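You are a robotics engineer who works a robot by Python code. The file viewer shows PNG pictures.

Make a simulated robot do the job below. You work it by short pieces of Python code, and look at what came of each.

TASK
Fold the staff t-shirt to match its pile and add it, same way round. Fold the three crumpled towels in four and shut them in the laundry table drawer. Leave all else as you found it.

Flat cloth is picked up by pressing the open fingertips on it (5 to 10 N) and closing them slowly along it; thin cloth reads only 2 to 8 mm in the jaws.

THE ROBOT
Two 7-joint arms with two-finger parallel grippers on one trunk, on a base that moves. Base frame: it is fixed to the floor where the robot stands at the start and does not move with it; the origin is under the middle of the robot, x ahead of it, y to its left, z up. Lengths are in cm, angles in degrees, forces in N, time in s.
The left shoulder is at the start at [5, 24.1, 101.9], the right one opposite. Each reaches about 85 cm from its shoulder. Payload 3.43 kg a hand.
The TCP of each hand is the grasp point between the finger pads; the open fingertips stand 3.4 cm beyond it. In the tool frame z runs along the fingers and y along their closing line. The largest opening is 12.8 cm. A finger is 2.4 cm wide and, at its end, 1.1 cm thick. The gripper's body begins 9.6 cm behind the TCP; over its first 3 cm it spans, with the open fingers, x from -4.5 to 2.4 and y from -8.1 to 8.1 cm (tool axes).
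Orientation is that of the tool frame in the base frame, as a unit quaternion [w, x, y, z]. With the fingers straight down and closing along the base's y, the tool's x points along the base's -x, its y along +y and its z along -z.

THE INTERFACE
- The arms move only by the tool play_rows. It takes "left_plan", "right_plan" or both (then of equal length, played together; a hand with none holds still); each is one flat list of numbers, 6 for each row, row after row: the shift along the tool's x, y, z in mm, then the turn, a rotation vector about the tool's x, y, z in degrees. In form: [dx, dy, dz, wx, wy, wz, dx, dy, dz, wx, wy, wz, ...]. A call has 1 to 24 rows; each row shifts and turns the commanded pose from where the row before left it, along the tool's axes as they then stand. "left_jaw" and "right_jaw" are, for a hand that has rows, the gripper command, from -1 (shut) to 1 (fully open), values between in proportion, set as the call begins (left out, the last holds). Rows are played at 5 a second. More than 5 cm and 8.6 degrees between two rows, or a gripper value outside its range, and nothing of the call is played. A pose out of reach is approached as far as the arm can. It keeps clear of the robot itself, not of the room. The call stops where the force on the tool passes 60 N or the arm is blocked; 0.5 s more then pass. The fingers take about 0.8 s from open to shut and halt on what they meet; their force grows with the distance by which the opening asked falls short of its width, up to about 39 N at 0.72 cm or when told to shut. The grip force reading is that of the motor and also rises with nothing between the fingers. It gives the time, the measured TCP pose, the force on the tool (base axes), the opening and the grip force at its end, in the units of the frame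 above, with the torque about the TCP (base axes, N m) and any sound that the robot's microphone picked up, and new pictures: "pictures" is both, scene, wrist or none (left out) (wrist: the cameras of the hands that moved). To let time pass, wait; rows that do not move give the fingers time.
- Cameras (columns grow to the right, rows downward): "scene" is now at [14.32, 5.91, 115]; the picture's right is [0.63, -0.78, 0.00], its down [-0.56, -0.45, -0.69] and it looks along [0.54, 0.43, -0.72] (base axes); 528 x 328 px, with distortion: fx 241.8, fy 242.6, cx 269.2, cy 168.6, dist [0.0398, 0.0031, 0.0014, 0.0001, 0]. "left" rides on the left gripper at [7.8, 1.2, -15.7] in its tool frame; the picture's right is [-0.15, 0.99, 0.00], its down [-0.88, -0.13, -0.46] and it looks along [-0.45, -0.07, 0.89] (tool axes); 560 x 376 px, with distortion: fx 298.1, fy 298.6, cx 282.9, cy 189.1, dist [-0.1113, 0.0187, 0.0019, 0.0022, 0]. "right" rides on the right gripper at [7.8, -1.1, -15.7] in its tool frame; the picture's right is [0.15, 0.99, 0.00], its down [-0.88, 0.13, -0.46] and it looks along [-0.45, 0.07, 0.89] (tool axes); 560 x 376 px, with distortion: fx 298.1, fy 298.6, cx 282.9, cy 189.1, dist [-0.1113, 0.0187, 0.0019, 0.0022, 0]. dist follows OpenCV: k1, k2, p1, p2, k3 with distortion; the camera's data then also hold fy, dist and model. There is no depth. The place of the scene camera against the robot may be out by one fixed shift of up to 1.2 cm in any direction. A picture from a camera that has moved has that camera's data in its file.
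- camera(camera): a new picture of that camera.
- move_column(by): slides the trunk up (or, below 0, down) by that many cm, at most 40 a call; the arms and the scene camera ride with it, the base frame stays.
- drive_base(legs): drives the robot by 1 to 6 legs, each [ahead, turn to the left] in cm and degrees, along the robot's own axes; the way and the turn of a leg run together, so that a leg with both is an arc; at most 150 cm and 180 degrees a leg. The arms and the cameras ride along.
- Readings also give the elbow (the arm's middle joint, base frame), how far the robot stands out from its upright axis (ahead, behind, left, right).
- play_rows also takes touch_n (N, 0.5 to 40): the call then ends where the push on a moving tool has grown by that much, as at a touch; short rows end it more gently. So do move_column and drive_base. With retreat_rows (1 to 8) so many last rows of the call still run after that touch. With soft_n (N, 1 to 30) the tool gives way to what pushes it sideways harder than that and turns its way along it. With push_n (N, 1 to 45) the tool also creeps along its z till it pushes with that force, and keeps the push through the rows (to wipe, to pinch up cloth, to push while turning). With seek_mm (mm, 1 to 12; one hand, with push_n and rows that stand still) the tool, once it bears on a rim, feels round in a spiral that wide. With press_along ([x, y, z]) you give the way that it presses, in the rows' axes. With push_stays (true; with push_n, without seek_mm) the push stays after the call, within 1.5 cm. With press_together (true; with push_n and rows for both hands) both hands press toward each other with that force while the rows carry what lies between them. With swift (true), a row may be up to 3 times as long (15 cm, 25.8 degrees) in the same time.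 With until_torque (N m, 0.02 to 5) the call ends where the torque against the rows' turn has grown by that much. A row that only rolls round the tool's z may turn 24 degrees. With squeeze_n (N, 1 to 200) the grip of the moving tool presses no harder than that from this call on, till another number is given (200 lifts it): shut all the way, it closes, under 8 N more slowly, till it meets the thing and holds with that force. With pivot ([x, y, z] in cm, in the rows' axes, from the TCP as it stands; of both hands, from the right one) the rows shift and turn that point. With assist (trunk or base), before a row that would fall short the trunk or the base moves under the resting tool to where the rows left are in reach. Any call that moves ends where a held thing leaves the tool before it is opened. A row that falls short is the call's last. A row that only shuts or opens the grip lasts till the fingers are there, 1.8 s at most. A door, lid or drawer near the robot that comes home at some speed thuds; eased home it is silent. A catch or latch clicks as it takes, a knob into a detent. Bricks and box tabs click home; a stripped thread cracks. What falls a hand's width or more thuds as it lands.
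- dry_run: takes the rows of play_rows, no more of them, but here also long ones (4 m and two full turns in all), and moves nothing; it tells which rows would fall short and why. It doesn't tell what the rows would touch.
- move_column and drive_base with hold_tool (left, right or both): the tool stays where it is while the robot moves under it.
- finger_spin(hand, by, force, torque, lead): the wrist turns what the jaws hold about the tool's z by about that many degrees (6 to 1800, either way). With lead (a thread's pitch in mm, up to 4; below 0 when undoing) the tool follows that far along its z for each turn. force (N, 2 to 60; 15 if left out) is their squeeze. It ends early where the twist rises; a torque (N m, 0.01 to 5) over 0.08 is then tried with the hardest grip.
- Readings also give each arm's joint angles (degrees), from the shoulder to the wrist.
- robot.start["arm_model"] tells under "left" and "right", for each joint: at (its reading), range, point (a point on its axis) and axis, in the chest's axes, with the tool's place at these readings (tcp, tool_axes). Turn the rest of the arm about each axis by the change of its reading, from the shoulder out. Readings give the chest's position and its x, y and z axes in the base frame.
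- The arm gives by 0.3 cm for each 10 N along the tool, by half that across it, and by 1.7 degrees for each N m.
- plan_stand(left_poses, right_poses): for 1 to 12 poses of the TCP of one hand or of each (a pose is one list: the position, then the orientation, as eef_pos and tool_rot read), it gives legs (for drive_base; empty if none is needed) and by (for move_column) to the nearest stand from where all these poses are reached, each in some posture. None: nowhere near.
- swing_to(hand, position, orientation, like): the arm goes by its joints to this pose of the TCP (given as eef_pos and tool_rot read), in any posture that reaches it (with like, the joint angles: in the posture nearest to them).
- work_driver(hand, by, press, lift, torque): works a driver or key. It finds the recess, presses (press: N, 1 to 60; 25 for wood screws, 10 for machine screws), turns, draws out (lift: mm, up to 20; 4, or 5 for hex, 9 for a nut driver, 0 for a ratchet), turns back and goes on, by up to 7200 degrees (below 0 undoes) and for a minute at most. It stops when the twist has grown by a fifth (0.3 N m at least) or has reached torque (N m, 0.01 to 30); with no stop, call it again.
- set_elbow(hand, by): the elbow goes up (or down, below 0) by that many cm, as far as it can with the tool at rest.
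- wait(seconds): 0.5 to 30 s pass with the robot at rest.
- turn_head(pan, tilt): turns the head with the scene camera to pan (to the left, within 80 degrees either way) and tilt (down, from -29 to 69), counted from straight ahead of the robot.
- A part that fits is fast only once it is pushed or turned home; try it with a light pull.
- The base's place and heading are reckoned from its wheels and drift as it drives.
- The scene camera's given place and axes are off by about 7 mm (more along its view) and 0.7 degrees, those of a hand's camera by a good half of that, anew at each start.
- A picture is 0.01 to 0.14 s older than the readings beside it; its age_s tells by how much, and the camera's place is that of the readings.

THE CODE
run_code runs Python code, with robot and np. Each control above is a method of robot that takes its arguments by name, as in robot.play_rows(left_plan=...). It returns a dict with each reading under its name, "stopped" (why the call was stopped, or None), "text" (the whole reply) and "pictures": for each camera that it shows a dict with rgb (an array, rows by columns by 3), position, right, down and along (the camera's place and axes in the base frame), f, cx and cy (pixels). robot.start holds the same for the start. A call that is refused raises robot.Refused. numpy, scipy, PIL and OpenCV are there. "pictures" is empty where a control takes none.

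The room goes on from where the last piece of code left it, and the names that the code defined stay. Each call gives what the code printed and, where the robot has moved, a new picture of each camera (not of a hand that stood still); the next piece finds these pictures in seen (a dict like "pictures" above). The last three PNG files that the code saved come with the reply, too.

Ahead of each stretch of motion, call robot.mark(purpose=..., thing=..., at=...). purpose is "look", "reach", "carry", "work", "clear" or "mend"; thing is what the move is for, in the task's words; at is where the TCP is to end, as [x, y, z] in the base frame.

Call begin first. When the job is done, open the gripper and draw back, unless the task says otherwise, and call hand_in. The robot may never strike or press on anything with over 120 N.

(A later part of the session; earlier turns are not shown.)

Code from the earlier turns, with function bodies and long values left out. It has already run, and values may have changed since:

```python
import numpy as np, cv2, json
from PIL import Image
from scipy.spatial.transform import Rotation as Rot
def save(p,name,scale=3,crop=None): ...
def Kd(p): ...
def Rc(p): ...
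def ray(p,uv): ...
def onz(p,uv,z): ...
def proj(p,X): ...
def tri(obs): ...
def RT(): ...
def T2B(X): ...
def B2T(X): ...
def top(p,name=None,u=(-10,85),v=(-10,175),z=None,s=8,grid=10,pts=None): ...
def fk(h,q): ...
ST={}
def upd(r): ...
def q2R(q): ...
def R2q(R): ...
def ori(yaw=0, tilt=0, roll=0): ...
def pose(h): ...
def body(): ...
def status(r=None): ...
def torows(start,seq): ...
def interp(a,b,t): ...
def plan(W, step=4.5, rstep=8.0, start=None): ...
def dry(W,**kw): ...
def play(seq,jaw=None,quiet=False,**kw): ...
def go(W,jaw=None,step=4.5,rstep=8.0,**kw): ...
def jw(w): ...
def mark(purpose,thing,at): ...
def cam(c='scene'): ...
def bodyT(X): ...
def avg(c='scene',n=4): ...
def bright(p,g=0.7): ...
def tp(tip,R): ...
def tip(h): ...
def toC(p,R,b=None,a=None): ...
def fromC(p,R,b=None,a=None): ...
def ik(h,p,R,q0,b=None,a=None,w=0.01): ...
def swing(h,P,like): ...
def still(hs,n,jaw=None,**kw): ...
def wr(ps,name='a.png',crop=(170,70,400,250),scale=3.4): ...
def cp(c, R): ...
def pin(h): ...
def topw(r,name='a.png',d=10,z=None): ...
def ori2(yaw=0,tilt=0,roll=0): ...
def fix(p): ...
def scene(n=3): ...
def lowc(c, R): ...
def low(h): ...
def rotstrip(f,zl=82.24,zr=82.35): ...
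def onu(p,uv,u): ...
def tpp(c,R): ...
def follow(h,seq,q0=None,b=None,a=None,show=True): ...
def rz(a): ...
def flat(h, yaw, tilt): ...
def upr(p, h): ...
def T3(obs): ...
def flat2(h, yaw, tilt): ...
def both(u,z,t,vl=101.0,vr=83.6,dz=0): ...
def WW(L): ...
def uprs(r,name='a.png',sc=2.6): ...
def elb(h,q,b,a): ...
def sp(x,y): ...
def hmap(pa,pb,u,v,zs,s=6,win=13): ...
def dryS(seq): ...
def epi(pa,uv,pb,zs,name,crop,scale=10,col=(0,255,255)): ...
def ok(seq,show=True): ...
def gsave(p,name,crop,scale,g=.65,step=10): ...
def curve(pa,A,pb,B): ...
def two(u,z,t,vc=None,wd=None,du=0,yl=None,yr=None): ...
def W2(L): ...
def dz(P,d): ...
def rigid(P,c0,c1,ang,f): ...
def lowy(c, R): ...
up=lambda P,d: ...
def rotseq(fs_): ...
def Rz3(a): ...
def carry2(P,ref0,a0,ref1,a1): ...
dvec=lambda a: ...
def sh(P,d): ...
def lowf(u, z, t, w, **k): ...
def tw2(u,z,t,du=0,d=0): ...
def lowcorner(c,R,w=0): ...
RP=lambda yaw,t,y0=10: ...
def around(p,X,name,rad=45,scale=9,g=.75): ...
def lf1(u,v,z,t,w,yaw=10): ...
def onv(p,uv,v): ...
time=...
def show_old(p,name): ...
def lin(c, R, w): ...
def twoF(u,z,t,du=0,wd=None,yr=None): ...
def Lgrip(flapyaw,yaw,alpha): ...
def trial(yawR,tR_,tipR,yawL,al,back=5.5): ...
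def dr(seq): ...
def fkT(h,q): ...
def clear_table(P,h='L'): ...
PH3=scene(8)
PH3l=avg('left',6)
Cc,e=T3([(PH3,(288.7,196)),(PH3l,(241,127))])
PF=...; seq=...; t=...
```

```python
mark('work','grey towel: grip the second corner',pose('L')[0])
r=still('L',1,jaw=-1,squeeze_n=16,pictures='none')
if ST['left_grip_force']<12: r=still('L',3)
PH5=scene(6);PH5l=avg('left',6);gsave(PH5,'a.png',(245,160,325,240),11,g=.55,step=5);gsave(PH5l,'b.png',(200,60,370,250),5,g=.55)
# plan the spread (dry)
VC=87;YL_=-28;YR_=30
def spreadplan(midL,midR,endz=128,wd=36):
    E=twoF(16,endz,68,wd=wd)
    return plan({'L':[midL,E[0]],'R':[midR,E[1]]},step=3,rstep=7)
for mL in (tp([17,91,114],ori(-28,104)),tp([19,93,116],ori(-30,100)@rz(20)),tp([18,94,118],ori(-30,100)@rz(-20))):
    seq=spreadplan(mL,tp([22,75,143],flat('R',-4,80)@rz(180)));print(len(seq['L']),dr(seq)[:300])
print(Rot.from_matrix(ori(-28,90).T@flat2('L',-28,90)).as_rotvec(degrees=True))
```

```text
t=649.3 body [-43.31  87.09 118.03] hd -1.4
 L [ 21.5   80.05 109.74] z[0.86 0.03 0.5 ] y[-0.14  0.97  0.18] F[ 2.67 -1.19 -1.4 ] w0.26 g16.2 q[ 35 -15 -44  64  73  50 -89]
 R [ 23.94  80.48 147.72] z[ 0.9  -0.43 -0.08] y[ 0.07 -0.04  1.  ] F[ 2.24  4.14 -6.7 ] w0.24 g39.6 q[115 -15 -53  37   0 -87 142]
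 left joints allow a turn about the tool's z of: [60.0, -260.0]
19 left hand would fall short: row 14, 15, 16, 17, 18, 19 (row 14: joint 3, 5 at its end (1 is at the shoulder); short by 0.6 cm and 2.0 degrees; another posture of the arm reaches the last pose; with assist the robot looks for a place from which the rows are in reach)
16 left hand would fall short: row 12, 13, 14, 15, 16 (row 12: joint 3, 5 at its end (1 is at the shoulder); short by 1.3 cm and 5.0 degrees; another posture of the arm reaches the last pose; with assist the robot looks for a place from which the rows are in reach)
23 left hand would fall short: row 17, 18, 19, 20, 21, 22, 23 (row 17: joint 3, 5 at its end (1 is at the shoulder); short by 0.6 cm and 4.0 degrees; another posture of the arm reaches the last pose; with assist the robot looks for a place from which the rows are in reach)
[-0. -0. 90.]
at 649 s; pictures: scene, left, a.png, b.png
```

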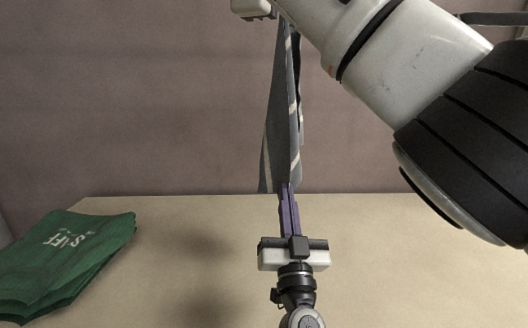

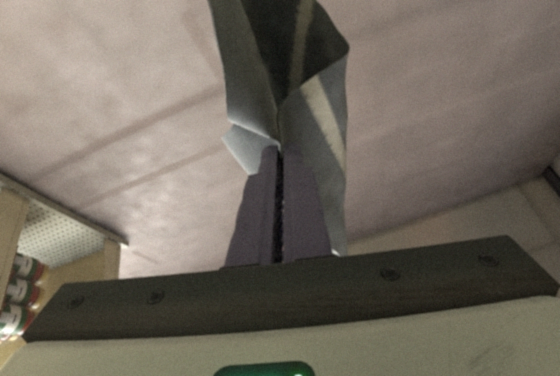

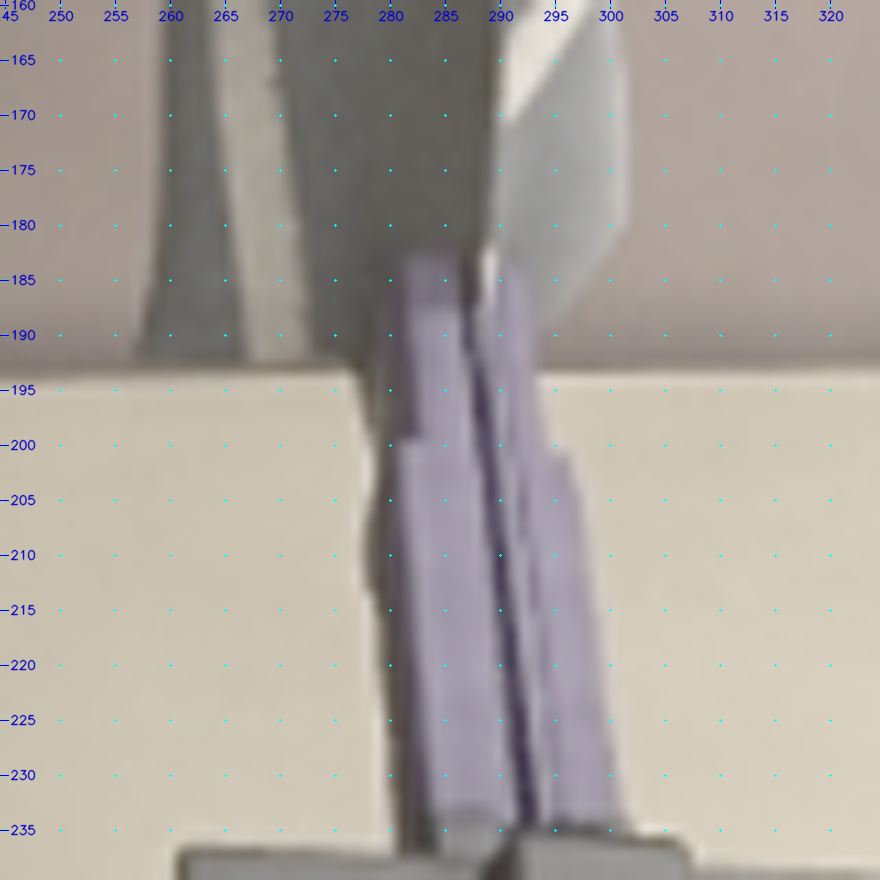

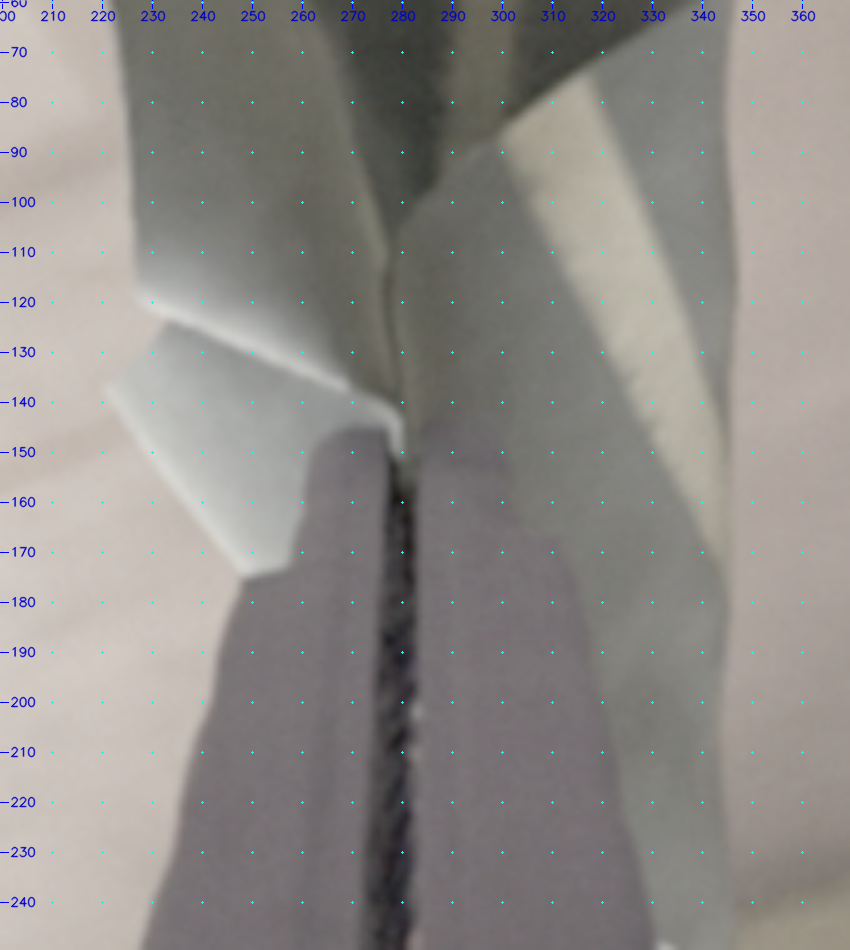

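```python
P=pose('L');P2=(P[0]-0.6*P[1][:,2]+np.array([0,0.9,0]),P[1])
mark('mend','grey towel: free the second layer from the jaws',P2[0])
seq={'L':[P,P,(P[0]-0.5*P[1][:,2]+np.array([0,0.2,0]),P[1]),(P[0]-0.6*P[1][:,2]+np.array([0,0.6,0]),P[1]),P2]}
r=play(seq,jaw={'L':jw(2.9)},squeeze_n=200,pictures='none')
time.sleep(1.5)
PH6=scene(6);PH6l=avg('left',6);gsave(PH6,'a.png',(245,160,325,240),11,g=.55,step=5);gsave(PH6l,'b.png',(200,60,370,250),5,g=.55)
```

```text
t=651.8 body [-43.31  87.09 118.03] hd -1.4
 L [ 20.98  80.96 109.49] z[0.86 0.03 0.5 ] y[-0.14  0.97  0.18] F[ 3.78 -2.04 -2.  ] w2.86 g0.0 q[ 33 -14 -43  68  73  50 -90]
 R [ 23.94  80.48 147.72] z[ 0.9  -0.43 -0.08] y[ 0.07 -0.04  1.  ] F[ 2.22  4.04 -6.6 ] w0.24 g39.1 q[115 -15 -53  37   0 -87 142]
 left joints allow a turn about the tool's z of: [80.0, -260.0]
at 652 s; pictures: scene, left, a.png, b.png
```

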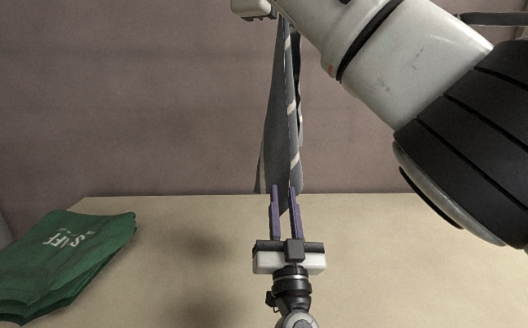

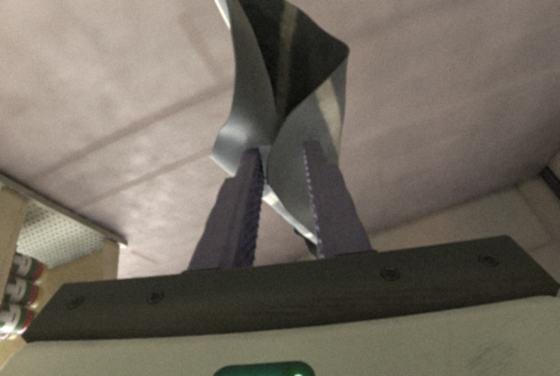

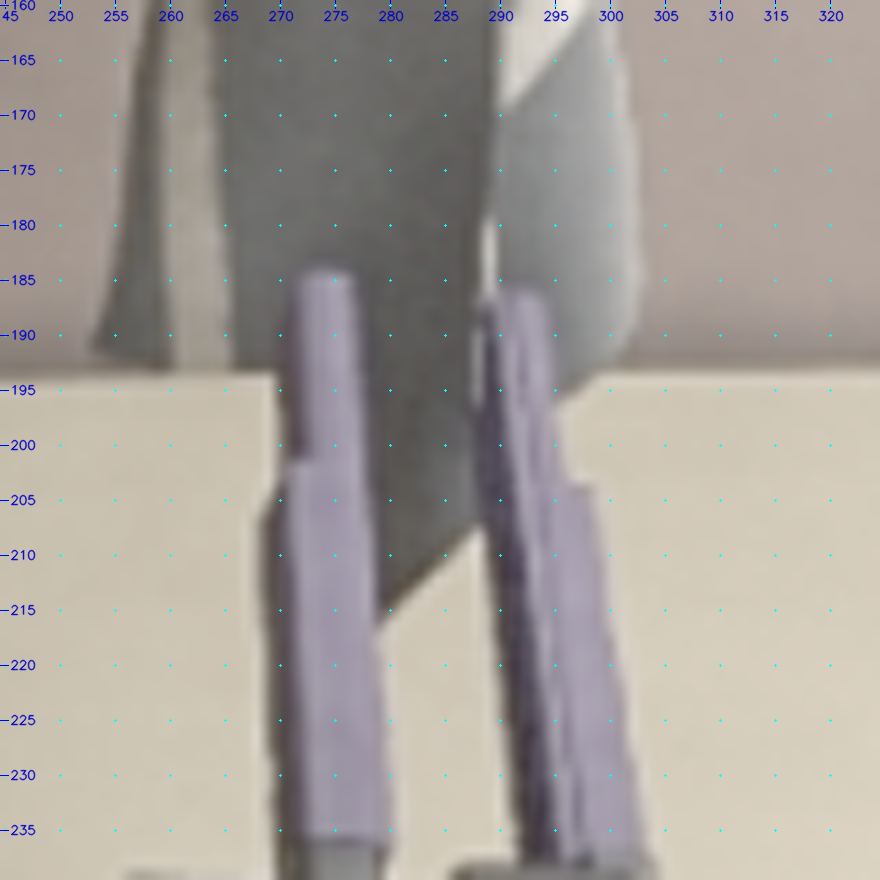

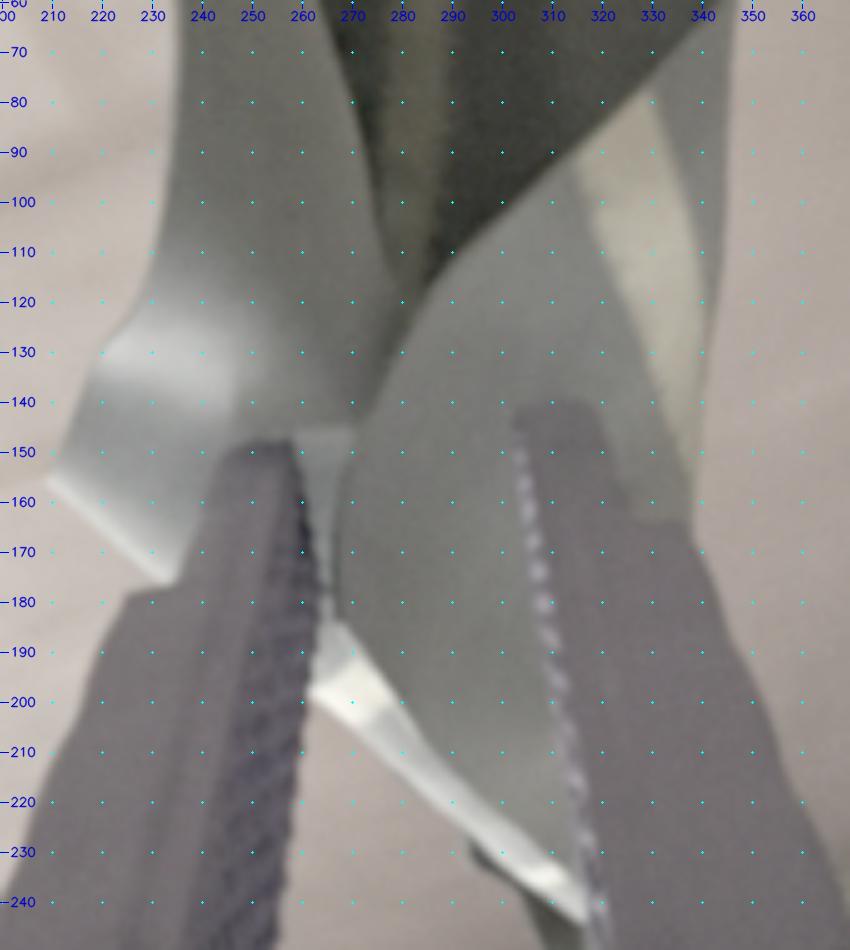

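```python
P=pose('L');P2=(P[0]-0.25*P[1][:,2]+np.array([0,0.9,0]),P[1])
seq=plan({'L':[P2]},step=0.24)
mark('work','grey towel: grip the second corner',P2[0])
r=play(seq,jaw={'L':-1},squeeze_n=16,pictures='none')
if ST['left_grip_force']<12: r=still('L',1,jaw=-1)
PH7=scene(6);PH7l=avg('left',6);gsave(PH7,'a.png',(245,160,325,240),11,g=.55,step=5);gsave(PH7l,'b.png',(200,60,370,250),5,g=.55)
```

```text
t=653.7 body [-43.31  87.09 118.03] hd -1.4
 L [ 20.71  81.82 109.34] z[0.86 0.03 0.5 ] y[-0.14  0.97  0.18] F[ 3.55 -1.76 -0.6 ] w0.90 g0.0 q[ 32 -12 -43  70  73  49 -90]
 R [ 23.95  80.46 147.72] z[ 0.9  -0.43 -0.08] y[ 0.07 -0.04  1.  ] F[ 2.34  4.11 -6.5 ] w0.24 g39.2 q[115 -15 -53  37   0 -87 142]
 left joints allow a turn about the tool's z of: [80.0, -260.0]
t=654.7 body [-43.31  87.09 118.03] hd -1.4
 L [ 20.7   81.82 109.34] z[0.86 0.03 0.5 ] y[-0.14  0.97  0.18] F[ 3.74 -1.82 -0.4 ] w0.20 g16.0 q[ 32 -12 -43  70  73  49 -90]
 R [ 23.94  80.48 147.72] z[ 0.9  -0.43 -0.08] y[ 0.07 -0.04  1.  ] F[ 2.12  4.07 -6.7 ] w0.24 g38.9 q[115 -15 -53  37   0 -87 142]
 left joints allow a turn about the tool's z of: [80.0, -260.0]
at 655 s; pictures: scene, left, a.png, b.png
```

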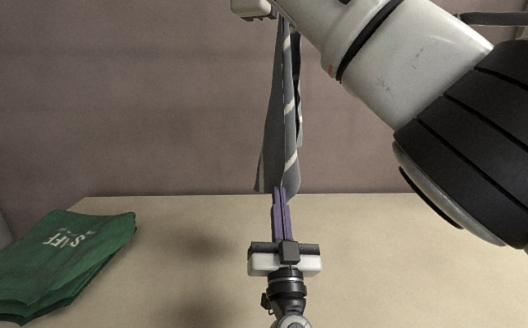

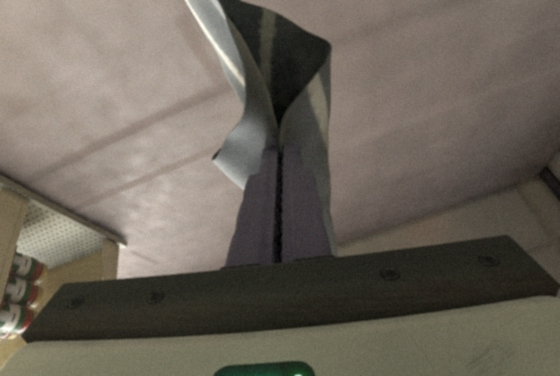

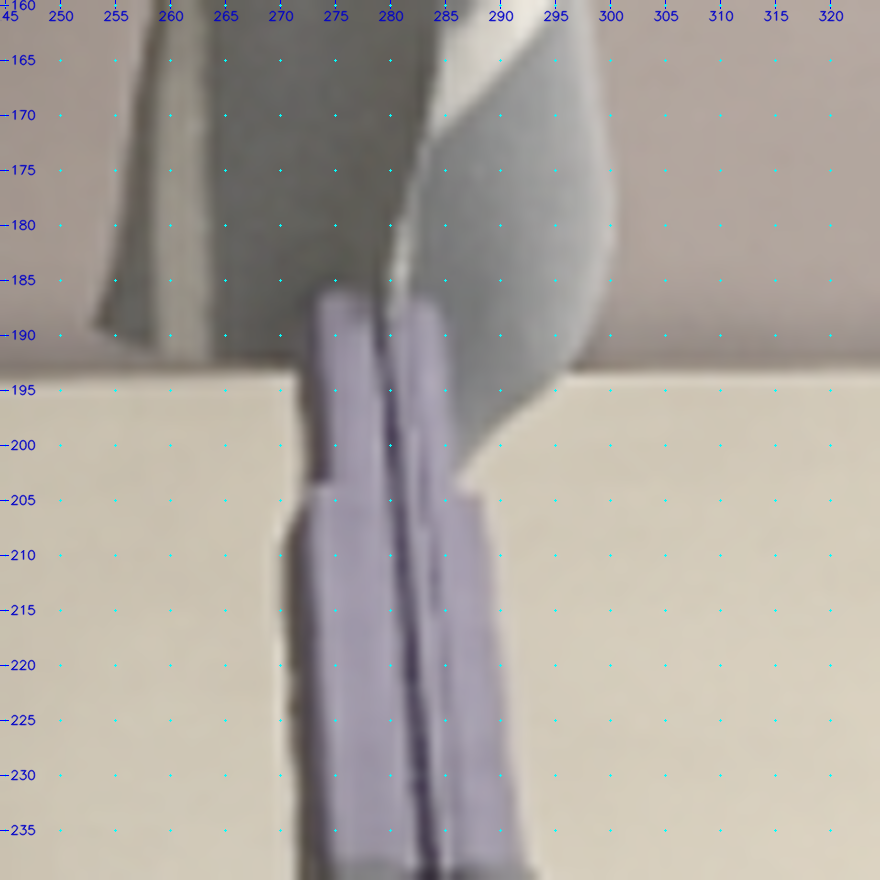

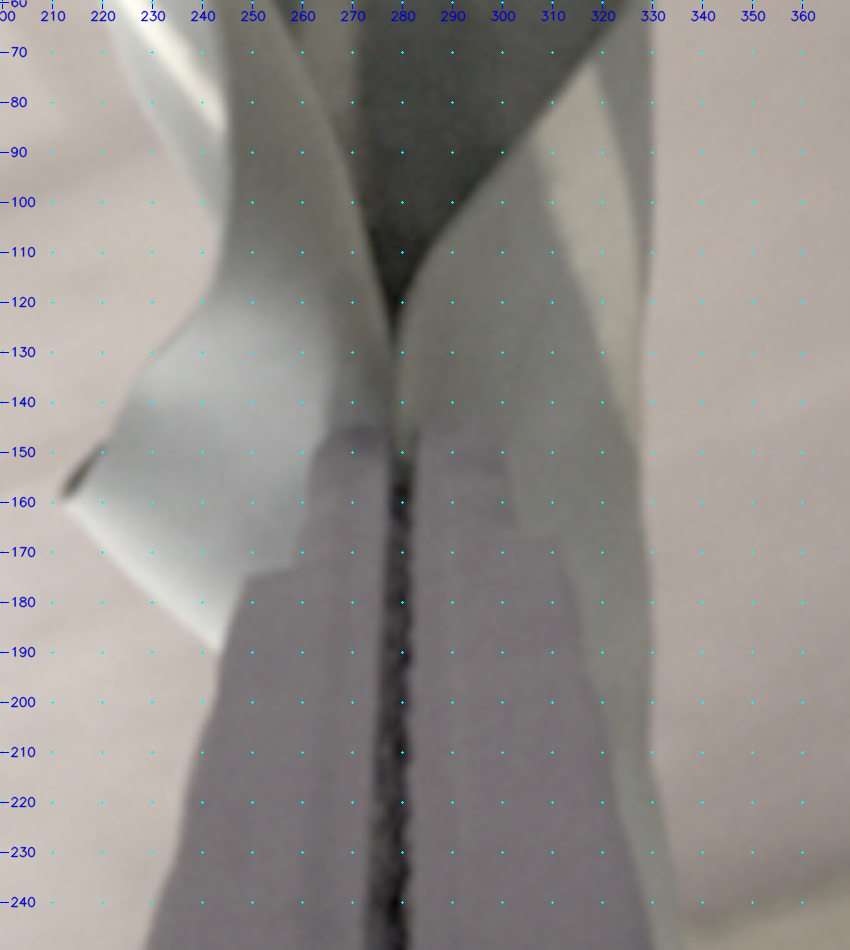

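```python
def tipof(P): return P[0]+3.4*P[1][:,2]
VC=87.5;YL_=-28;YR_=30
E=twoF(16,128,68,wd=37)
q0=np.array(ST['left_joint angles'],float)
cands=[]
for g in ([85,50,-45,115,75,-65,-55],[70,20,-20,110,60,-75,-60],[60,5,-10,110,45,-85,-50]):
    qe,e=ik('L',E[0][0],E[0][1],g);print(np.round(qe),round(e,2))
    N=10
    path=[fkT('L',q0+(qe-q0)*f) for f in np.linspace(0,1,N+1)[1:-1]]+[E[0]]
    print([tipof(P).round(0).astype(int).tolist() for P in path])
    Rp=[interp(pose('R'),E[1],f) for f in np.linspace(0,1,N+1)[1:]]
    print([round(float(np.linalg.norm(tipof(a)-tipof(b))),1) for a,b in zip(path,Rp)])
    seq=plan({'L':path,'R':Rp},step=4,rstep=8);print(len(seq['L']),dr(seq)[:300]);cands.append(seq)
```

```text
[ 83.  60. -42. 112.  75. -64. -56.] 0.0
[[25, 82, 116], [25, 82, 120], [25, 82, 123], [25, 83, 125], [24, 84, 127], [22, 86, 128], [21, 90, 128], [20, 94, 128], [18, 100, 128], [16, 106, 128]]
[30.1, 24.3, 19.5, 16.1, 14.7, 15.5, 18.6, 23.4, 29.7, 37.0]
20 every row is in reach
[ 67.  39. -13. 112.  62. -86. -65.] 0.0
[[25, 82, 115], [26, 82, 119], [26, 82, 122], [26, 83, 124], [25, 85, 126], [23, 87, 127], [22, 90, 128], [20, 95, 128], [19, 100, 128], [16, 106, 128]]
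[30.7, 25.2, 20.7, 17.4, 15.9, 16.5, 19.3, 23.9, 29.9, 37.0]
20 every row is in reach
[ 64.  27.  -3. 112.  54. -97. -72.] 0.01
[[25, 81, 115], [26, 81, 120], [26, 81, 123], [25, 82, 125], [24, 83, 127], [23, 86, 128], [22, 89, 128], [21, 94, 128], [19, 100, 128], [16, 106, 128]]
[30.2, 24.4, 19.5, 15.9, 14.3, 15.1, 18.3, 23.3, 29.7, 37.0]
20 every row is in reach
at 655 s; pictures: scene
```

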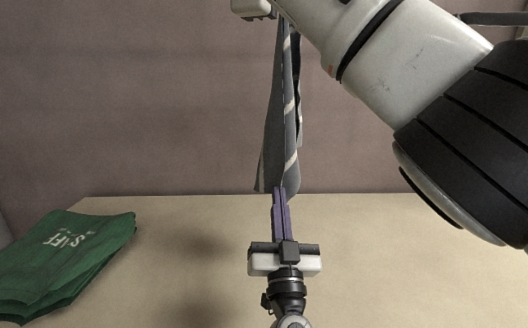

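```python
qe,e=ik('L',E[0][0],E[0][1],[85,50,-45,115,75,-65,-55]);N=10
fs=np.linspace(0,1,N+1)[1:]
base=[fkT('L',q0+(qe-q0)*f) for f in fs[:-1]]+[E[0]]
t0=tip('L');t1=tipof(E[0]);S=np.array([-38.0,111.0])
chosen=None
for k in (1.0,0.7,0.4):
    path=[]
    for f,P in zip(fs,base):
        want=t0+(t1-t0)*np.array([f,np.sin(f*np.pi/2),f**1.2]);tb=tipof(P);tn=tb+(want-tb)*k
        a=np.degrees(np.arctan2(*(tn[:2]-S)[::-1])-np.arctan2(*(tb[:2]-S)[::-1]))
        path.append(tp(tn,Rz3(a)@P[1]))
    r0=tip('R');r1=tipof(E[1])
    Rp=[tp(r0+(r1-r0)*np.array([f,np.sin(f*np.pi/2),f**1.5]),interp(pose('R'),E[1],f)[1]) for f in fs]
    d=[round(float(np.linalg.norm(tipof(a)-tipof(b))),1) for a,b in zip(path,Rp)]
    seq=plan({'L':path,'R':Rp},step=3,rstep=7.5);t=dr(seq);print(k,d,len(seq['L']),t[:200])
    if 'short' not in t and max(d)<38: chosen=seq;break
if chosen:
    mark('work','grey towel: spread it between both hands',E[0][0])
    r=play(chosen,jaw={'L':-1,'R':-1},squeeze_n=200,pictures='none')
    time.sleep(3)
    PH8=scene(6);save(bright(PH8,.7),'a.png',2.2);save(bright(avg('left'),.6),'b.png',2);save(bright(avg('right'),.6),'c.png',2)
```

```text
1.0 [35.8, 35.0, 34.6, 34.6, 35.0, 35.5, 36.1, 36.6, 36.9, 37.0] 20 every row is in reach
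t=659.6 body [-43.31  87.09 118.11] hd -1.4
 L [ 13.19 107.65 129.14] z[ 0.82 -0.47 -0.34] y[ 0.38 -0.    0.93] F[ 3.24 -1.04 -1.5 ] w0.19 g39.1 q[ 72  51 -26 112  70 -75 -60]
 R [ 13.22  67.29 129.16] z[ 0.81  0.49 -0.33] y[0.37 0.   0.93] F[ 3.28  4.46 -5.  ] w0.24 g38.9 q[ 67  32 -13 110  60 -87 112]
 left joints allow a turn about the tool's z of: [110.0, -260.0] | right joints allow a turn about the tool's z of: [90.0, -290.0]
at 661 s; pictures: scene, right, left, a.png, b.png, c.png
```

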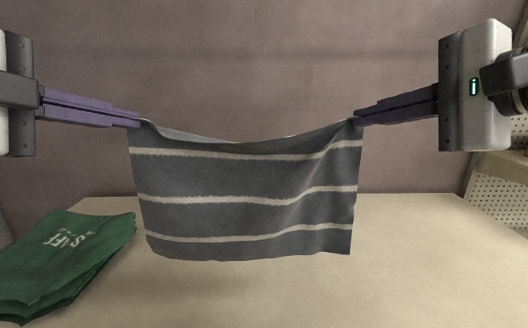

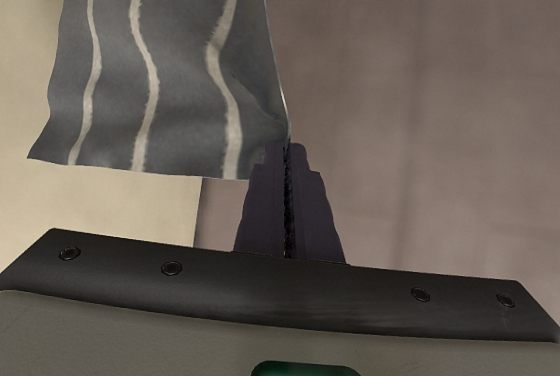

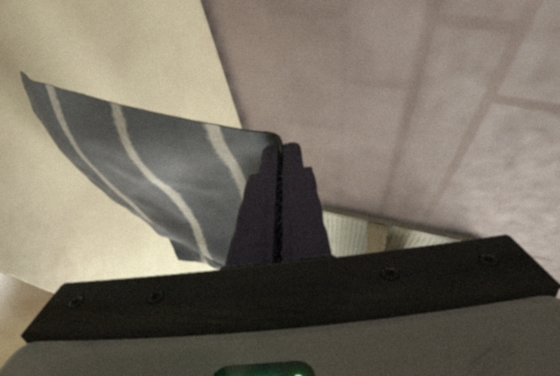

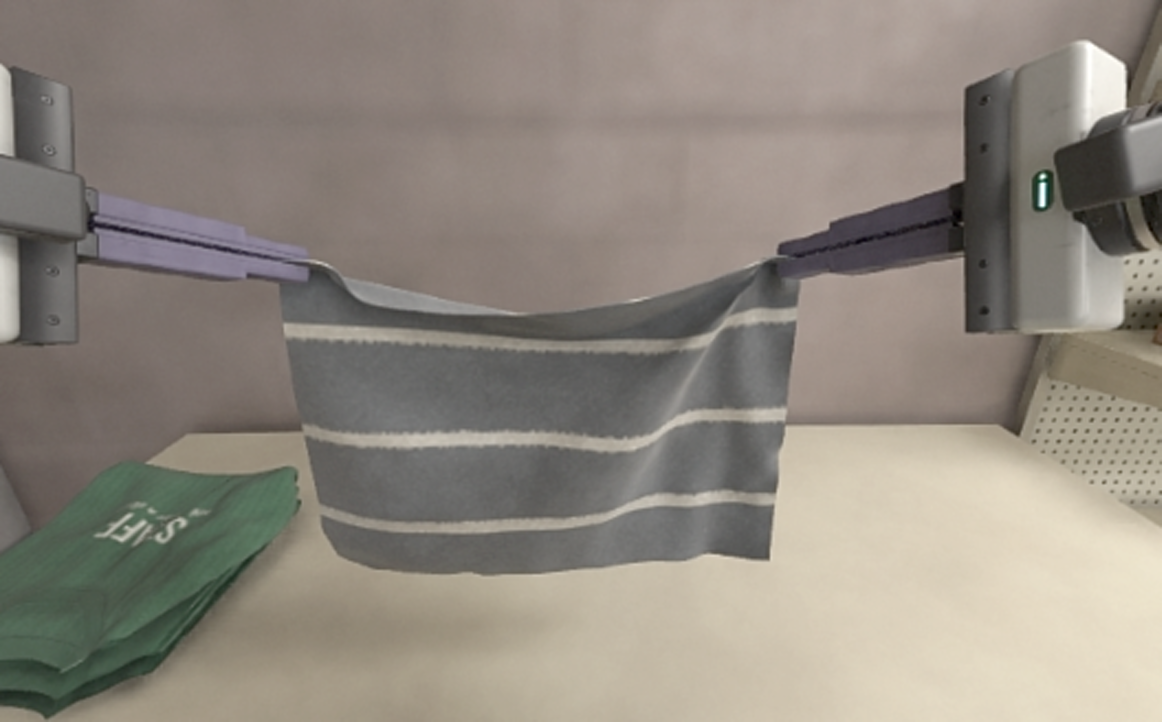

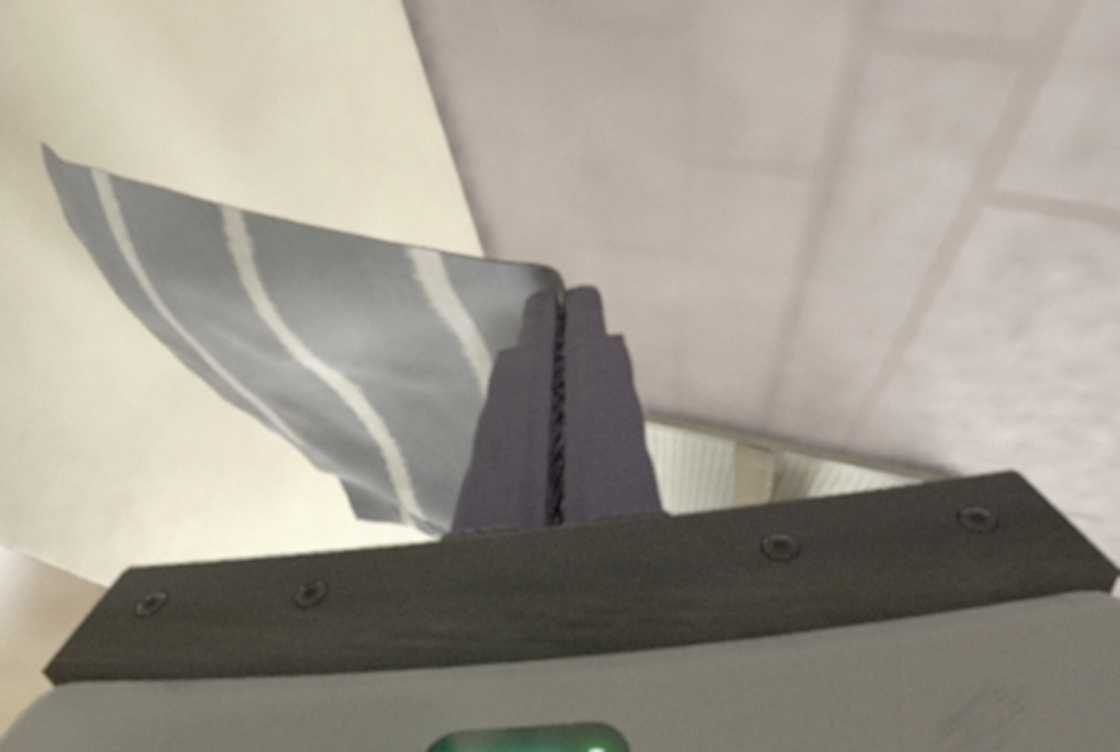

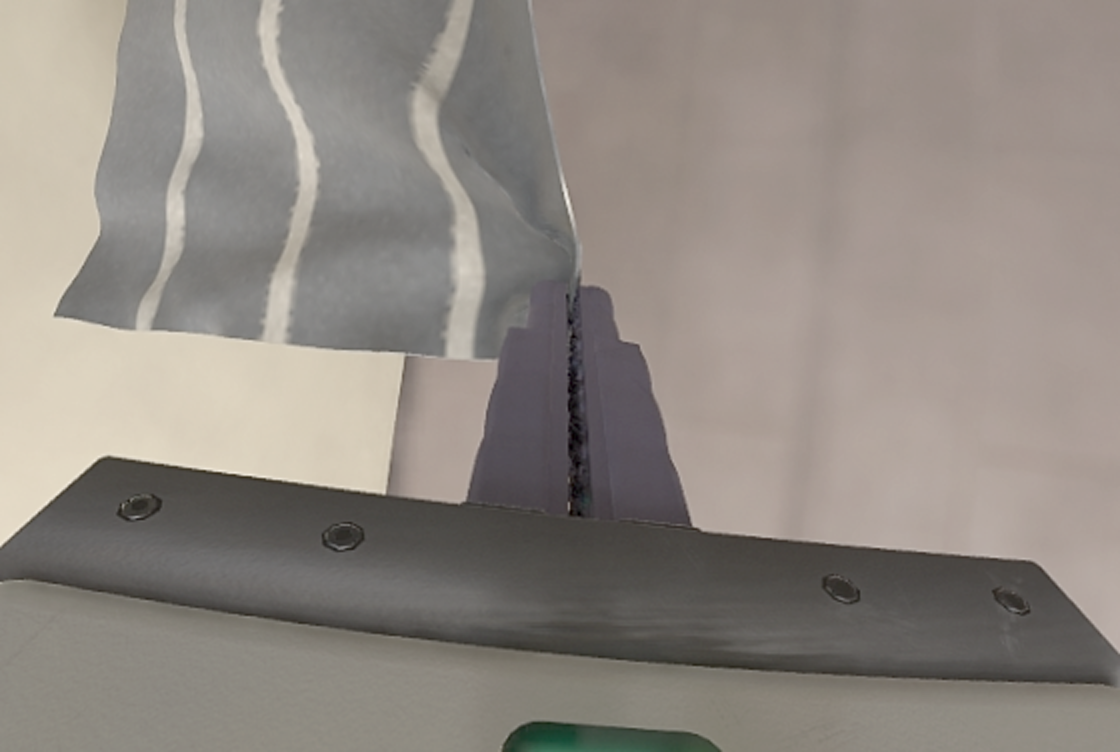

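```python
PH8=scene(8);PH8l=avg('left',6);PH8r=avg('right',6)
gsave(PH8,'a.png',(115,100,255,170),7.5,g=.55,step=10);gsave(PH8,'b.png',(245,100,385,170),7.5,g=.55,step=10)
print('L bottom',T3([(PH8,(153.5,253.5)),(PH8l,(21,72))]))
print('R bottom',T3([(PH8,(350,254)),(PH8r,(27,158))]))
print('L stripes',[T3([(PH8,a),(PH8l,b)]) for a,b in (((129.5,150),(212,125)),((138.5,195.5),(116,104)),((146,232),(50,85)))])
print('R stripes',[T3([(PH8,a),(PH8r,b)]) for a,b in (((361.5,143),(230,179)),((357,188),(138,171)),((352,227),(73,165)))])
print(tip('L'),tip('R'),proj(PH8,T2B([tip('L'),tip('R')])))
```

```text
L bottom (array([ 19.57, 109.77,  97.69]), [0.18, 0.18])
R bottom (array([ 14.97,  67.43, 100.32]), [0.02, 0.02])
L stripes [(array([ 16.53, 108.41, 122.72]), [0.1, 0.1]), (array([ 17.04, 108.91, 113.53]), [0.1, 0.1]), (array([ 18.03, 109.59, 104.48]), [0.1, 0.1])]
R stripes [(array([ 16.86,  67.6 , 123.59]), [0.09, 0.09]), (array([ 16.34,  67.4 , 114.84]), [0.06, 0.06]), (array([ 16.37,  67.27, 105.99]), [0.08, 0.08])]
[ 15.96 106.05 128.  ] [ 15.96  68.97 128.05] [[135.69 119.56]
 [359.01 118.43]]
at 661 s; pictures: a.png, b.png
```

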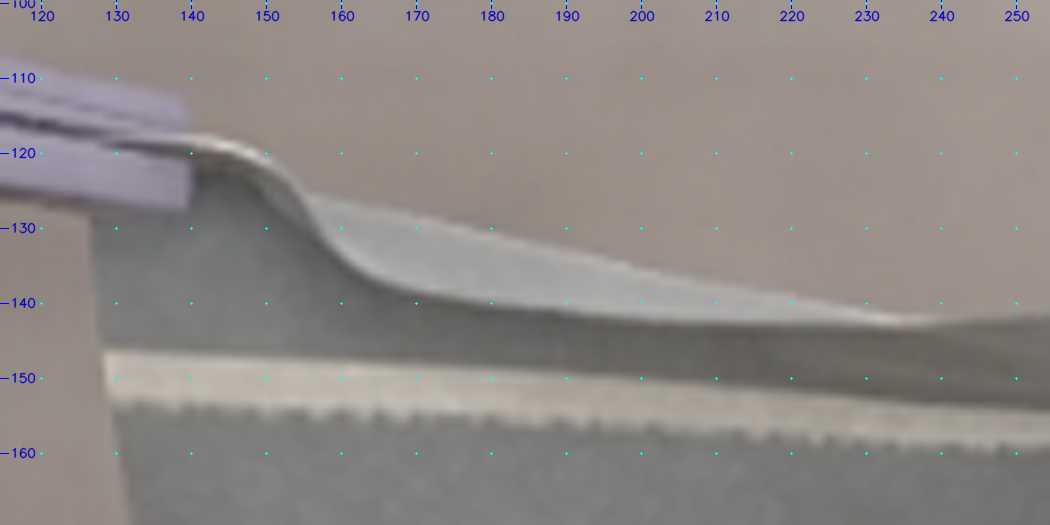

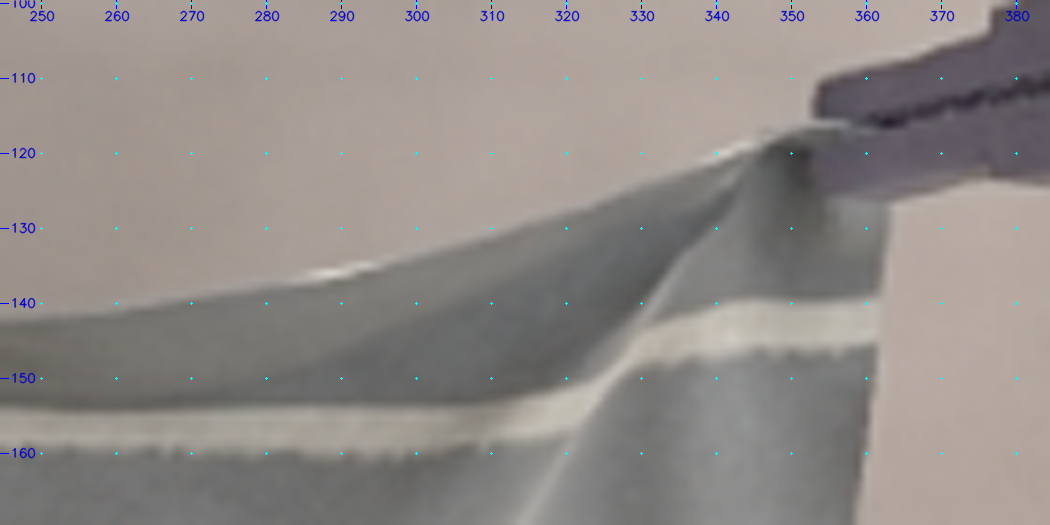

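```python
YL_=-32;YR_=32;WD=39.6
def g2(u,z,t,du=0,d=0,wd=None): return dz(twoF(u,z,t,du=du,wd=wd),d)
Wl=[g2(12,122,62,0,.3,39),g2(9.5,116.5,58,0,.55),g2(13,111.6,56,0,.55),g2(22,103.6,55,.3,.45),g2(29,98.3,55,.4,.35),g2(34.2,95.3,55,.4,.35)]
seq=plan(W2(Wl),step=2.0,rstep=4)
FB=[g2(28.5,96.3,51,0,.5),g2(22.5,91.5,45,-.4,.3),g2(16,84.7,42,-.55,0)]
seq2=plan(W2(FB),step=2,rstep=4,start={'L':Wl[-1][0],'R':Wl[-1][1]})
print(len(seq['L']))
if ok({h:seq[h]+seq2[h] for h in 'LR'}):
    mark('work','grey towel: lay it out for the first fold',Wl[-1][0][0])
    r=upd(robot.turn_head(pan=0,tilt=40))
    r=play(seq,pictures='none')
    PH9=scene(6);save(bright(PH9,.7),'a.png',2.2);top(PH9,'b.png',u=(0,50),v=(55,120),s=16,grid=5,z=82.2)
    PH9l=avg('left');PH9r=avg('right');Image.fromarray(np.hstack([bright(PH9l,.7)['rgb'],bright(PH9r,.7)['rgb']])).save('c.png')
```

```text
27
DRY(40): every row is in reach
t=669.1 body [-43.31  87.09 118.1 ] hd -1.4
 L [ 32.35 109.1   97.33] z[ 0.7  -0.53 -0.49] y[ 0.57 -0.    0.82] F[ 0.58 -2.67 -0.3 ] w0.19 g38.8 q[  56   30  -32   58   77  -49 -107]
 R [31.47 66.02 96.69] z[ 0.69  0.53 -0.49] y[0.57 0.   0.82] F[ 1.06  2.92 -3.3 ] w0.24 g38.9 q[ 52  18 -17  58  62 -57  69]
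 left joints allow a turn about the tool's z of: [60.0, -340.0] | right joints allow a turn about the tool's z of: [110.0, -240.0]
at 669 s; pictures: scene, right, left, a.png, b.png, c.png
```

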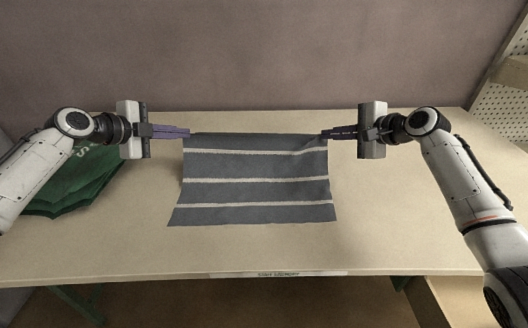

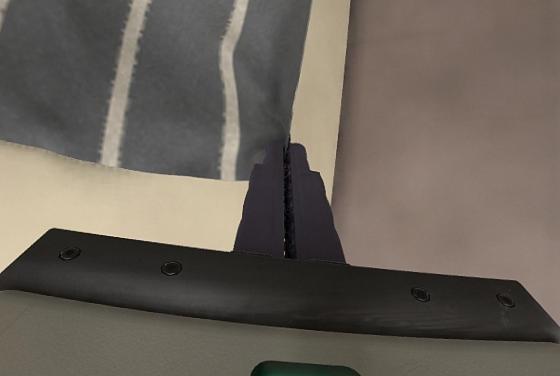

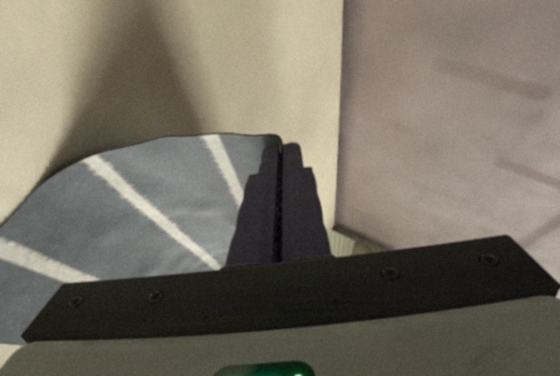

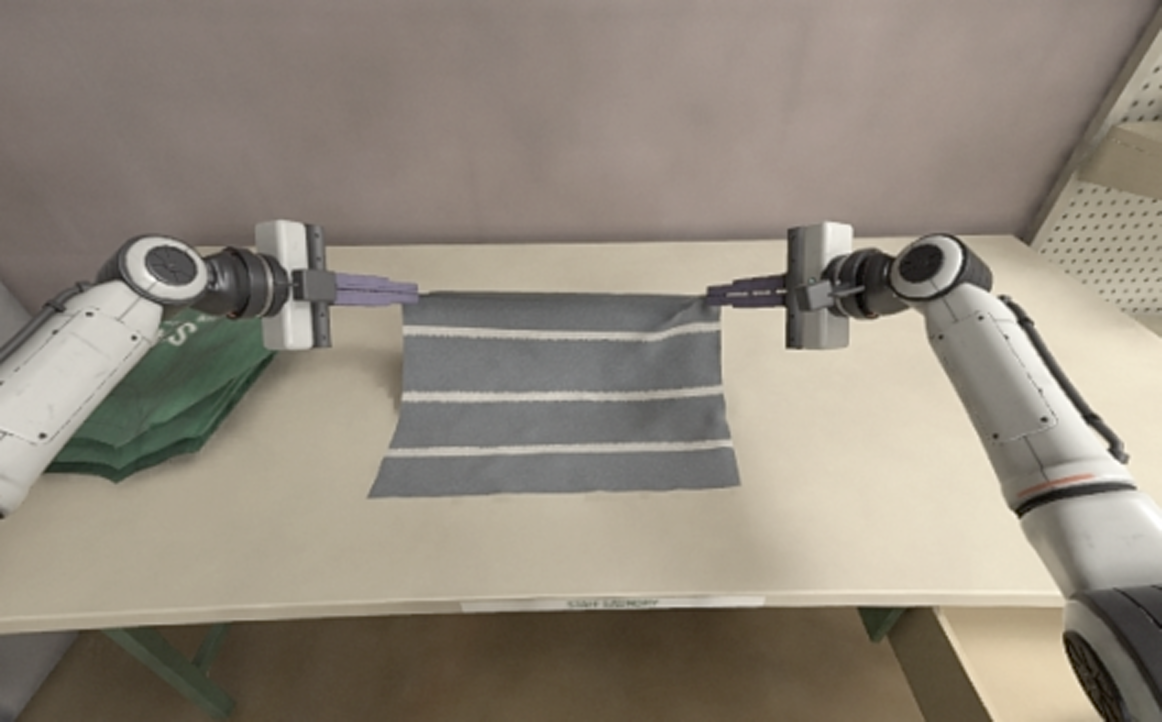

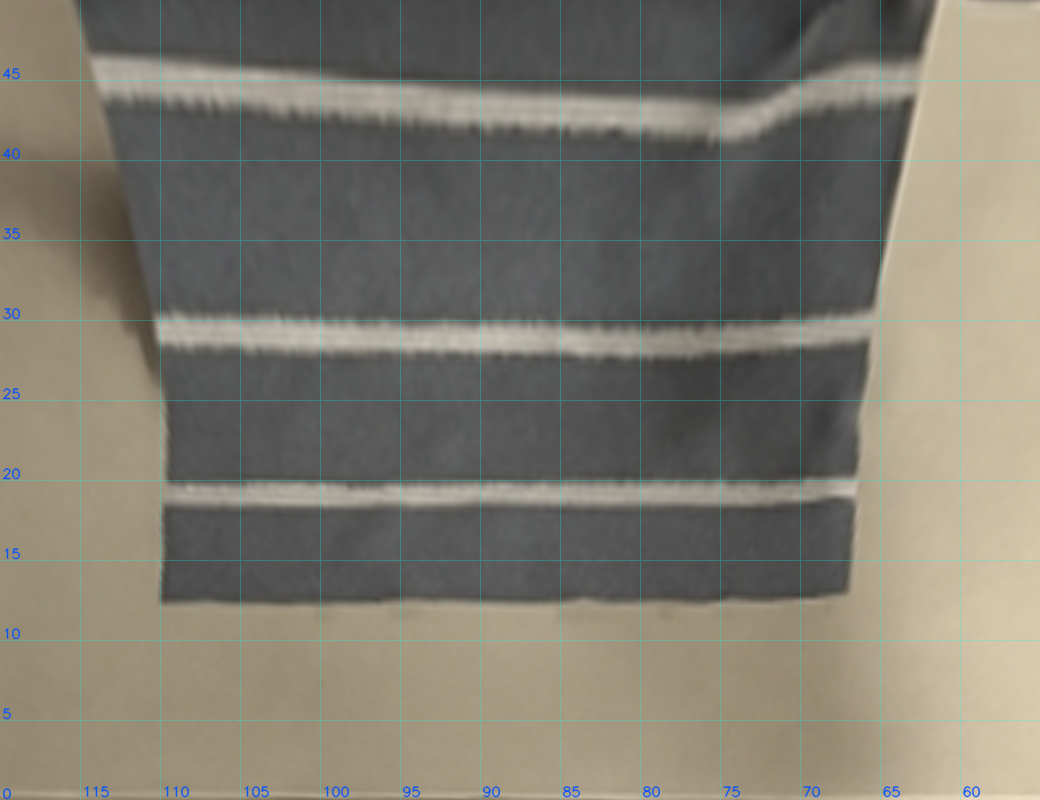

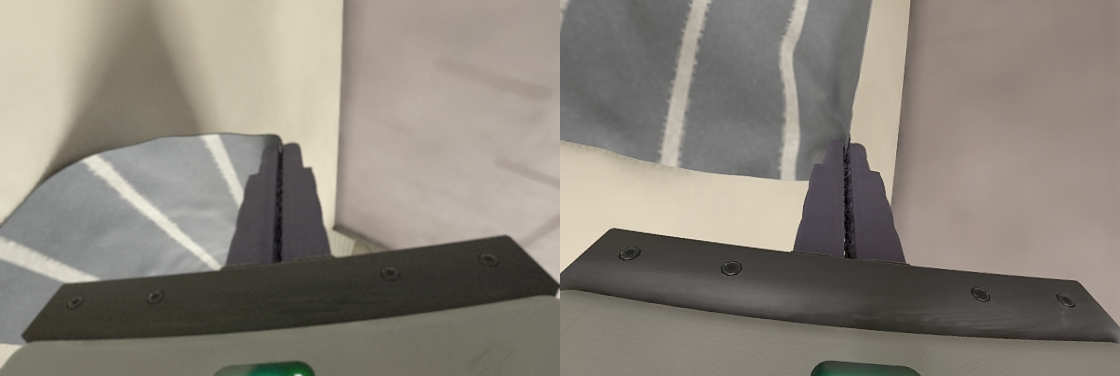

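```python
VC=87.7
FB=[g2(28.5,96.3,51,0,.5),g2(22.3,91.5,45,-.35,.3),g2(15.5,84.8,42,-.5,0)]
seq=plan(W2(FB),step=1.8,rstep=4)
if ok(seq):
    mark('work','grey towel: first fold',FB[-1][0][0])
    r=play(seq,pictures='none')
    PH10=scene(6);top(PH10,'a.png',u=(0,40),v=(55,120),s=16,grid=5,z=82.3)
    PH10l=avg('left');PH10r=avg('right');save(bright(PH10l,.7),'b.png',2);save(bright(PH10r,.7),'c.png',2)
```

```text
DRY(15): every row is in reach
t=672.7 body [-43.31  87.09 118.03] hd -1.4
 L [ 13.01 109.2   86.95] z[ 0.57 -0.53 -0.63] y[0.74 0.   0.67] F[ 2.96 -1.28 -0.9 ] w0.19 g38.5 q[ 23  52 -30 101  72 -45 -80]
 R [14.1  66.11 86.82] z[ 0.57  0.53 -0.63] y[ 0.74 -0.    0.67] F[ 2.63  4.75 -2.8 ] w0.24 g38.5 q[ 21  30 -14  97  59 -64  91]
 left joints allow a turn about the tool's z of: [100.0, -300.0] | right joints allow a turn about the tool's z of: [120.0, -280.0]
at 673 s; pictures: scene, right, left, a.png, b.png, c.png
```

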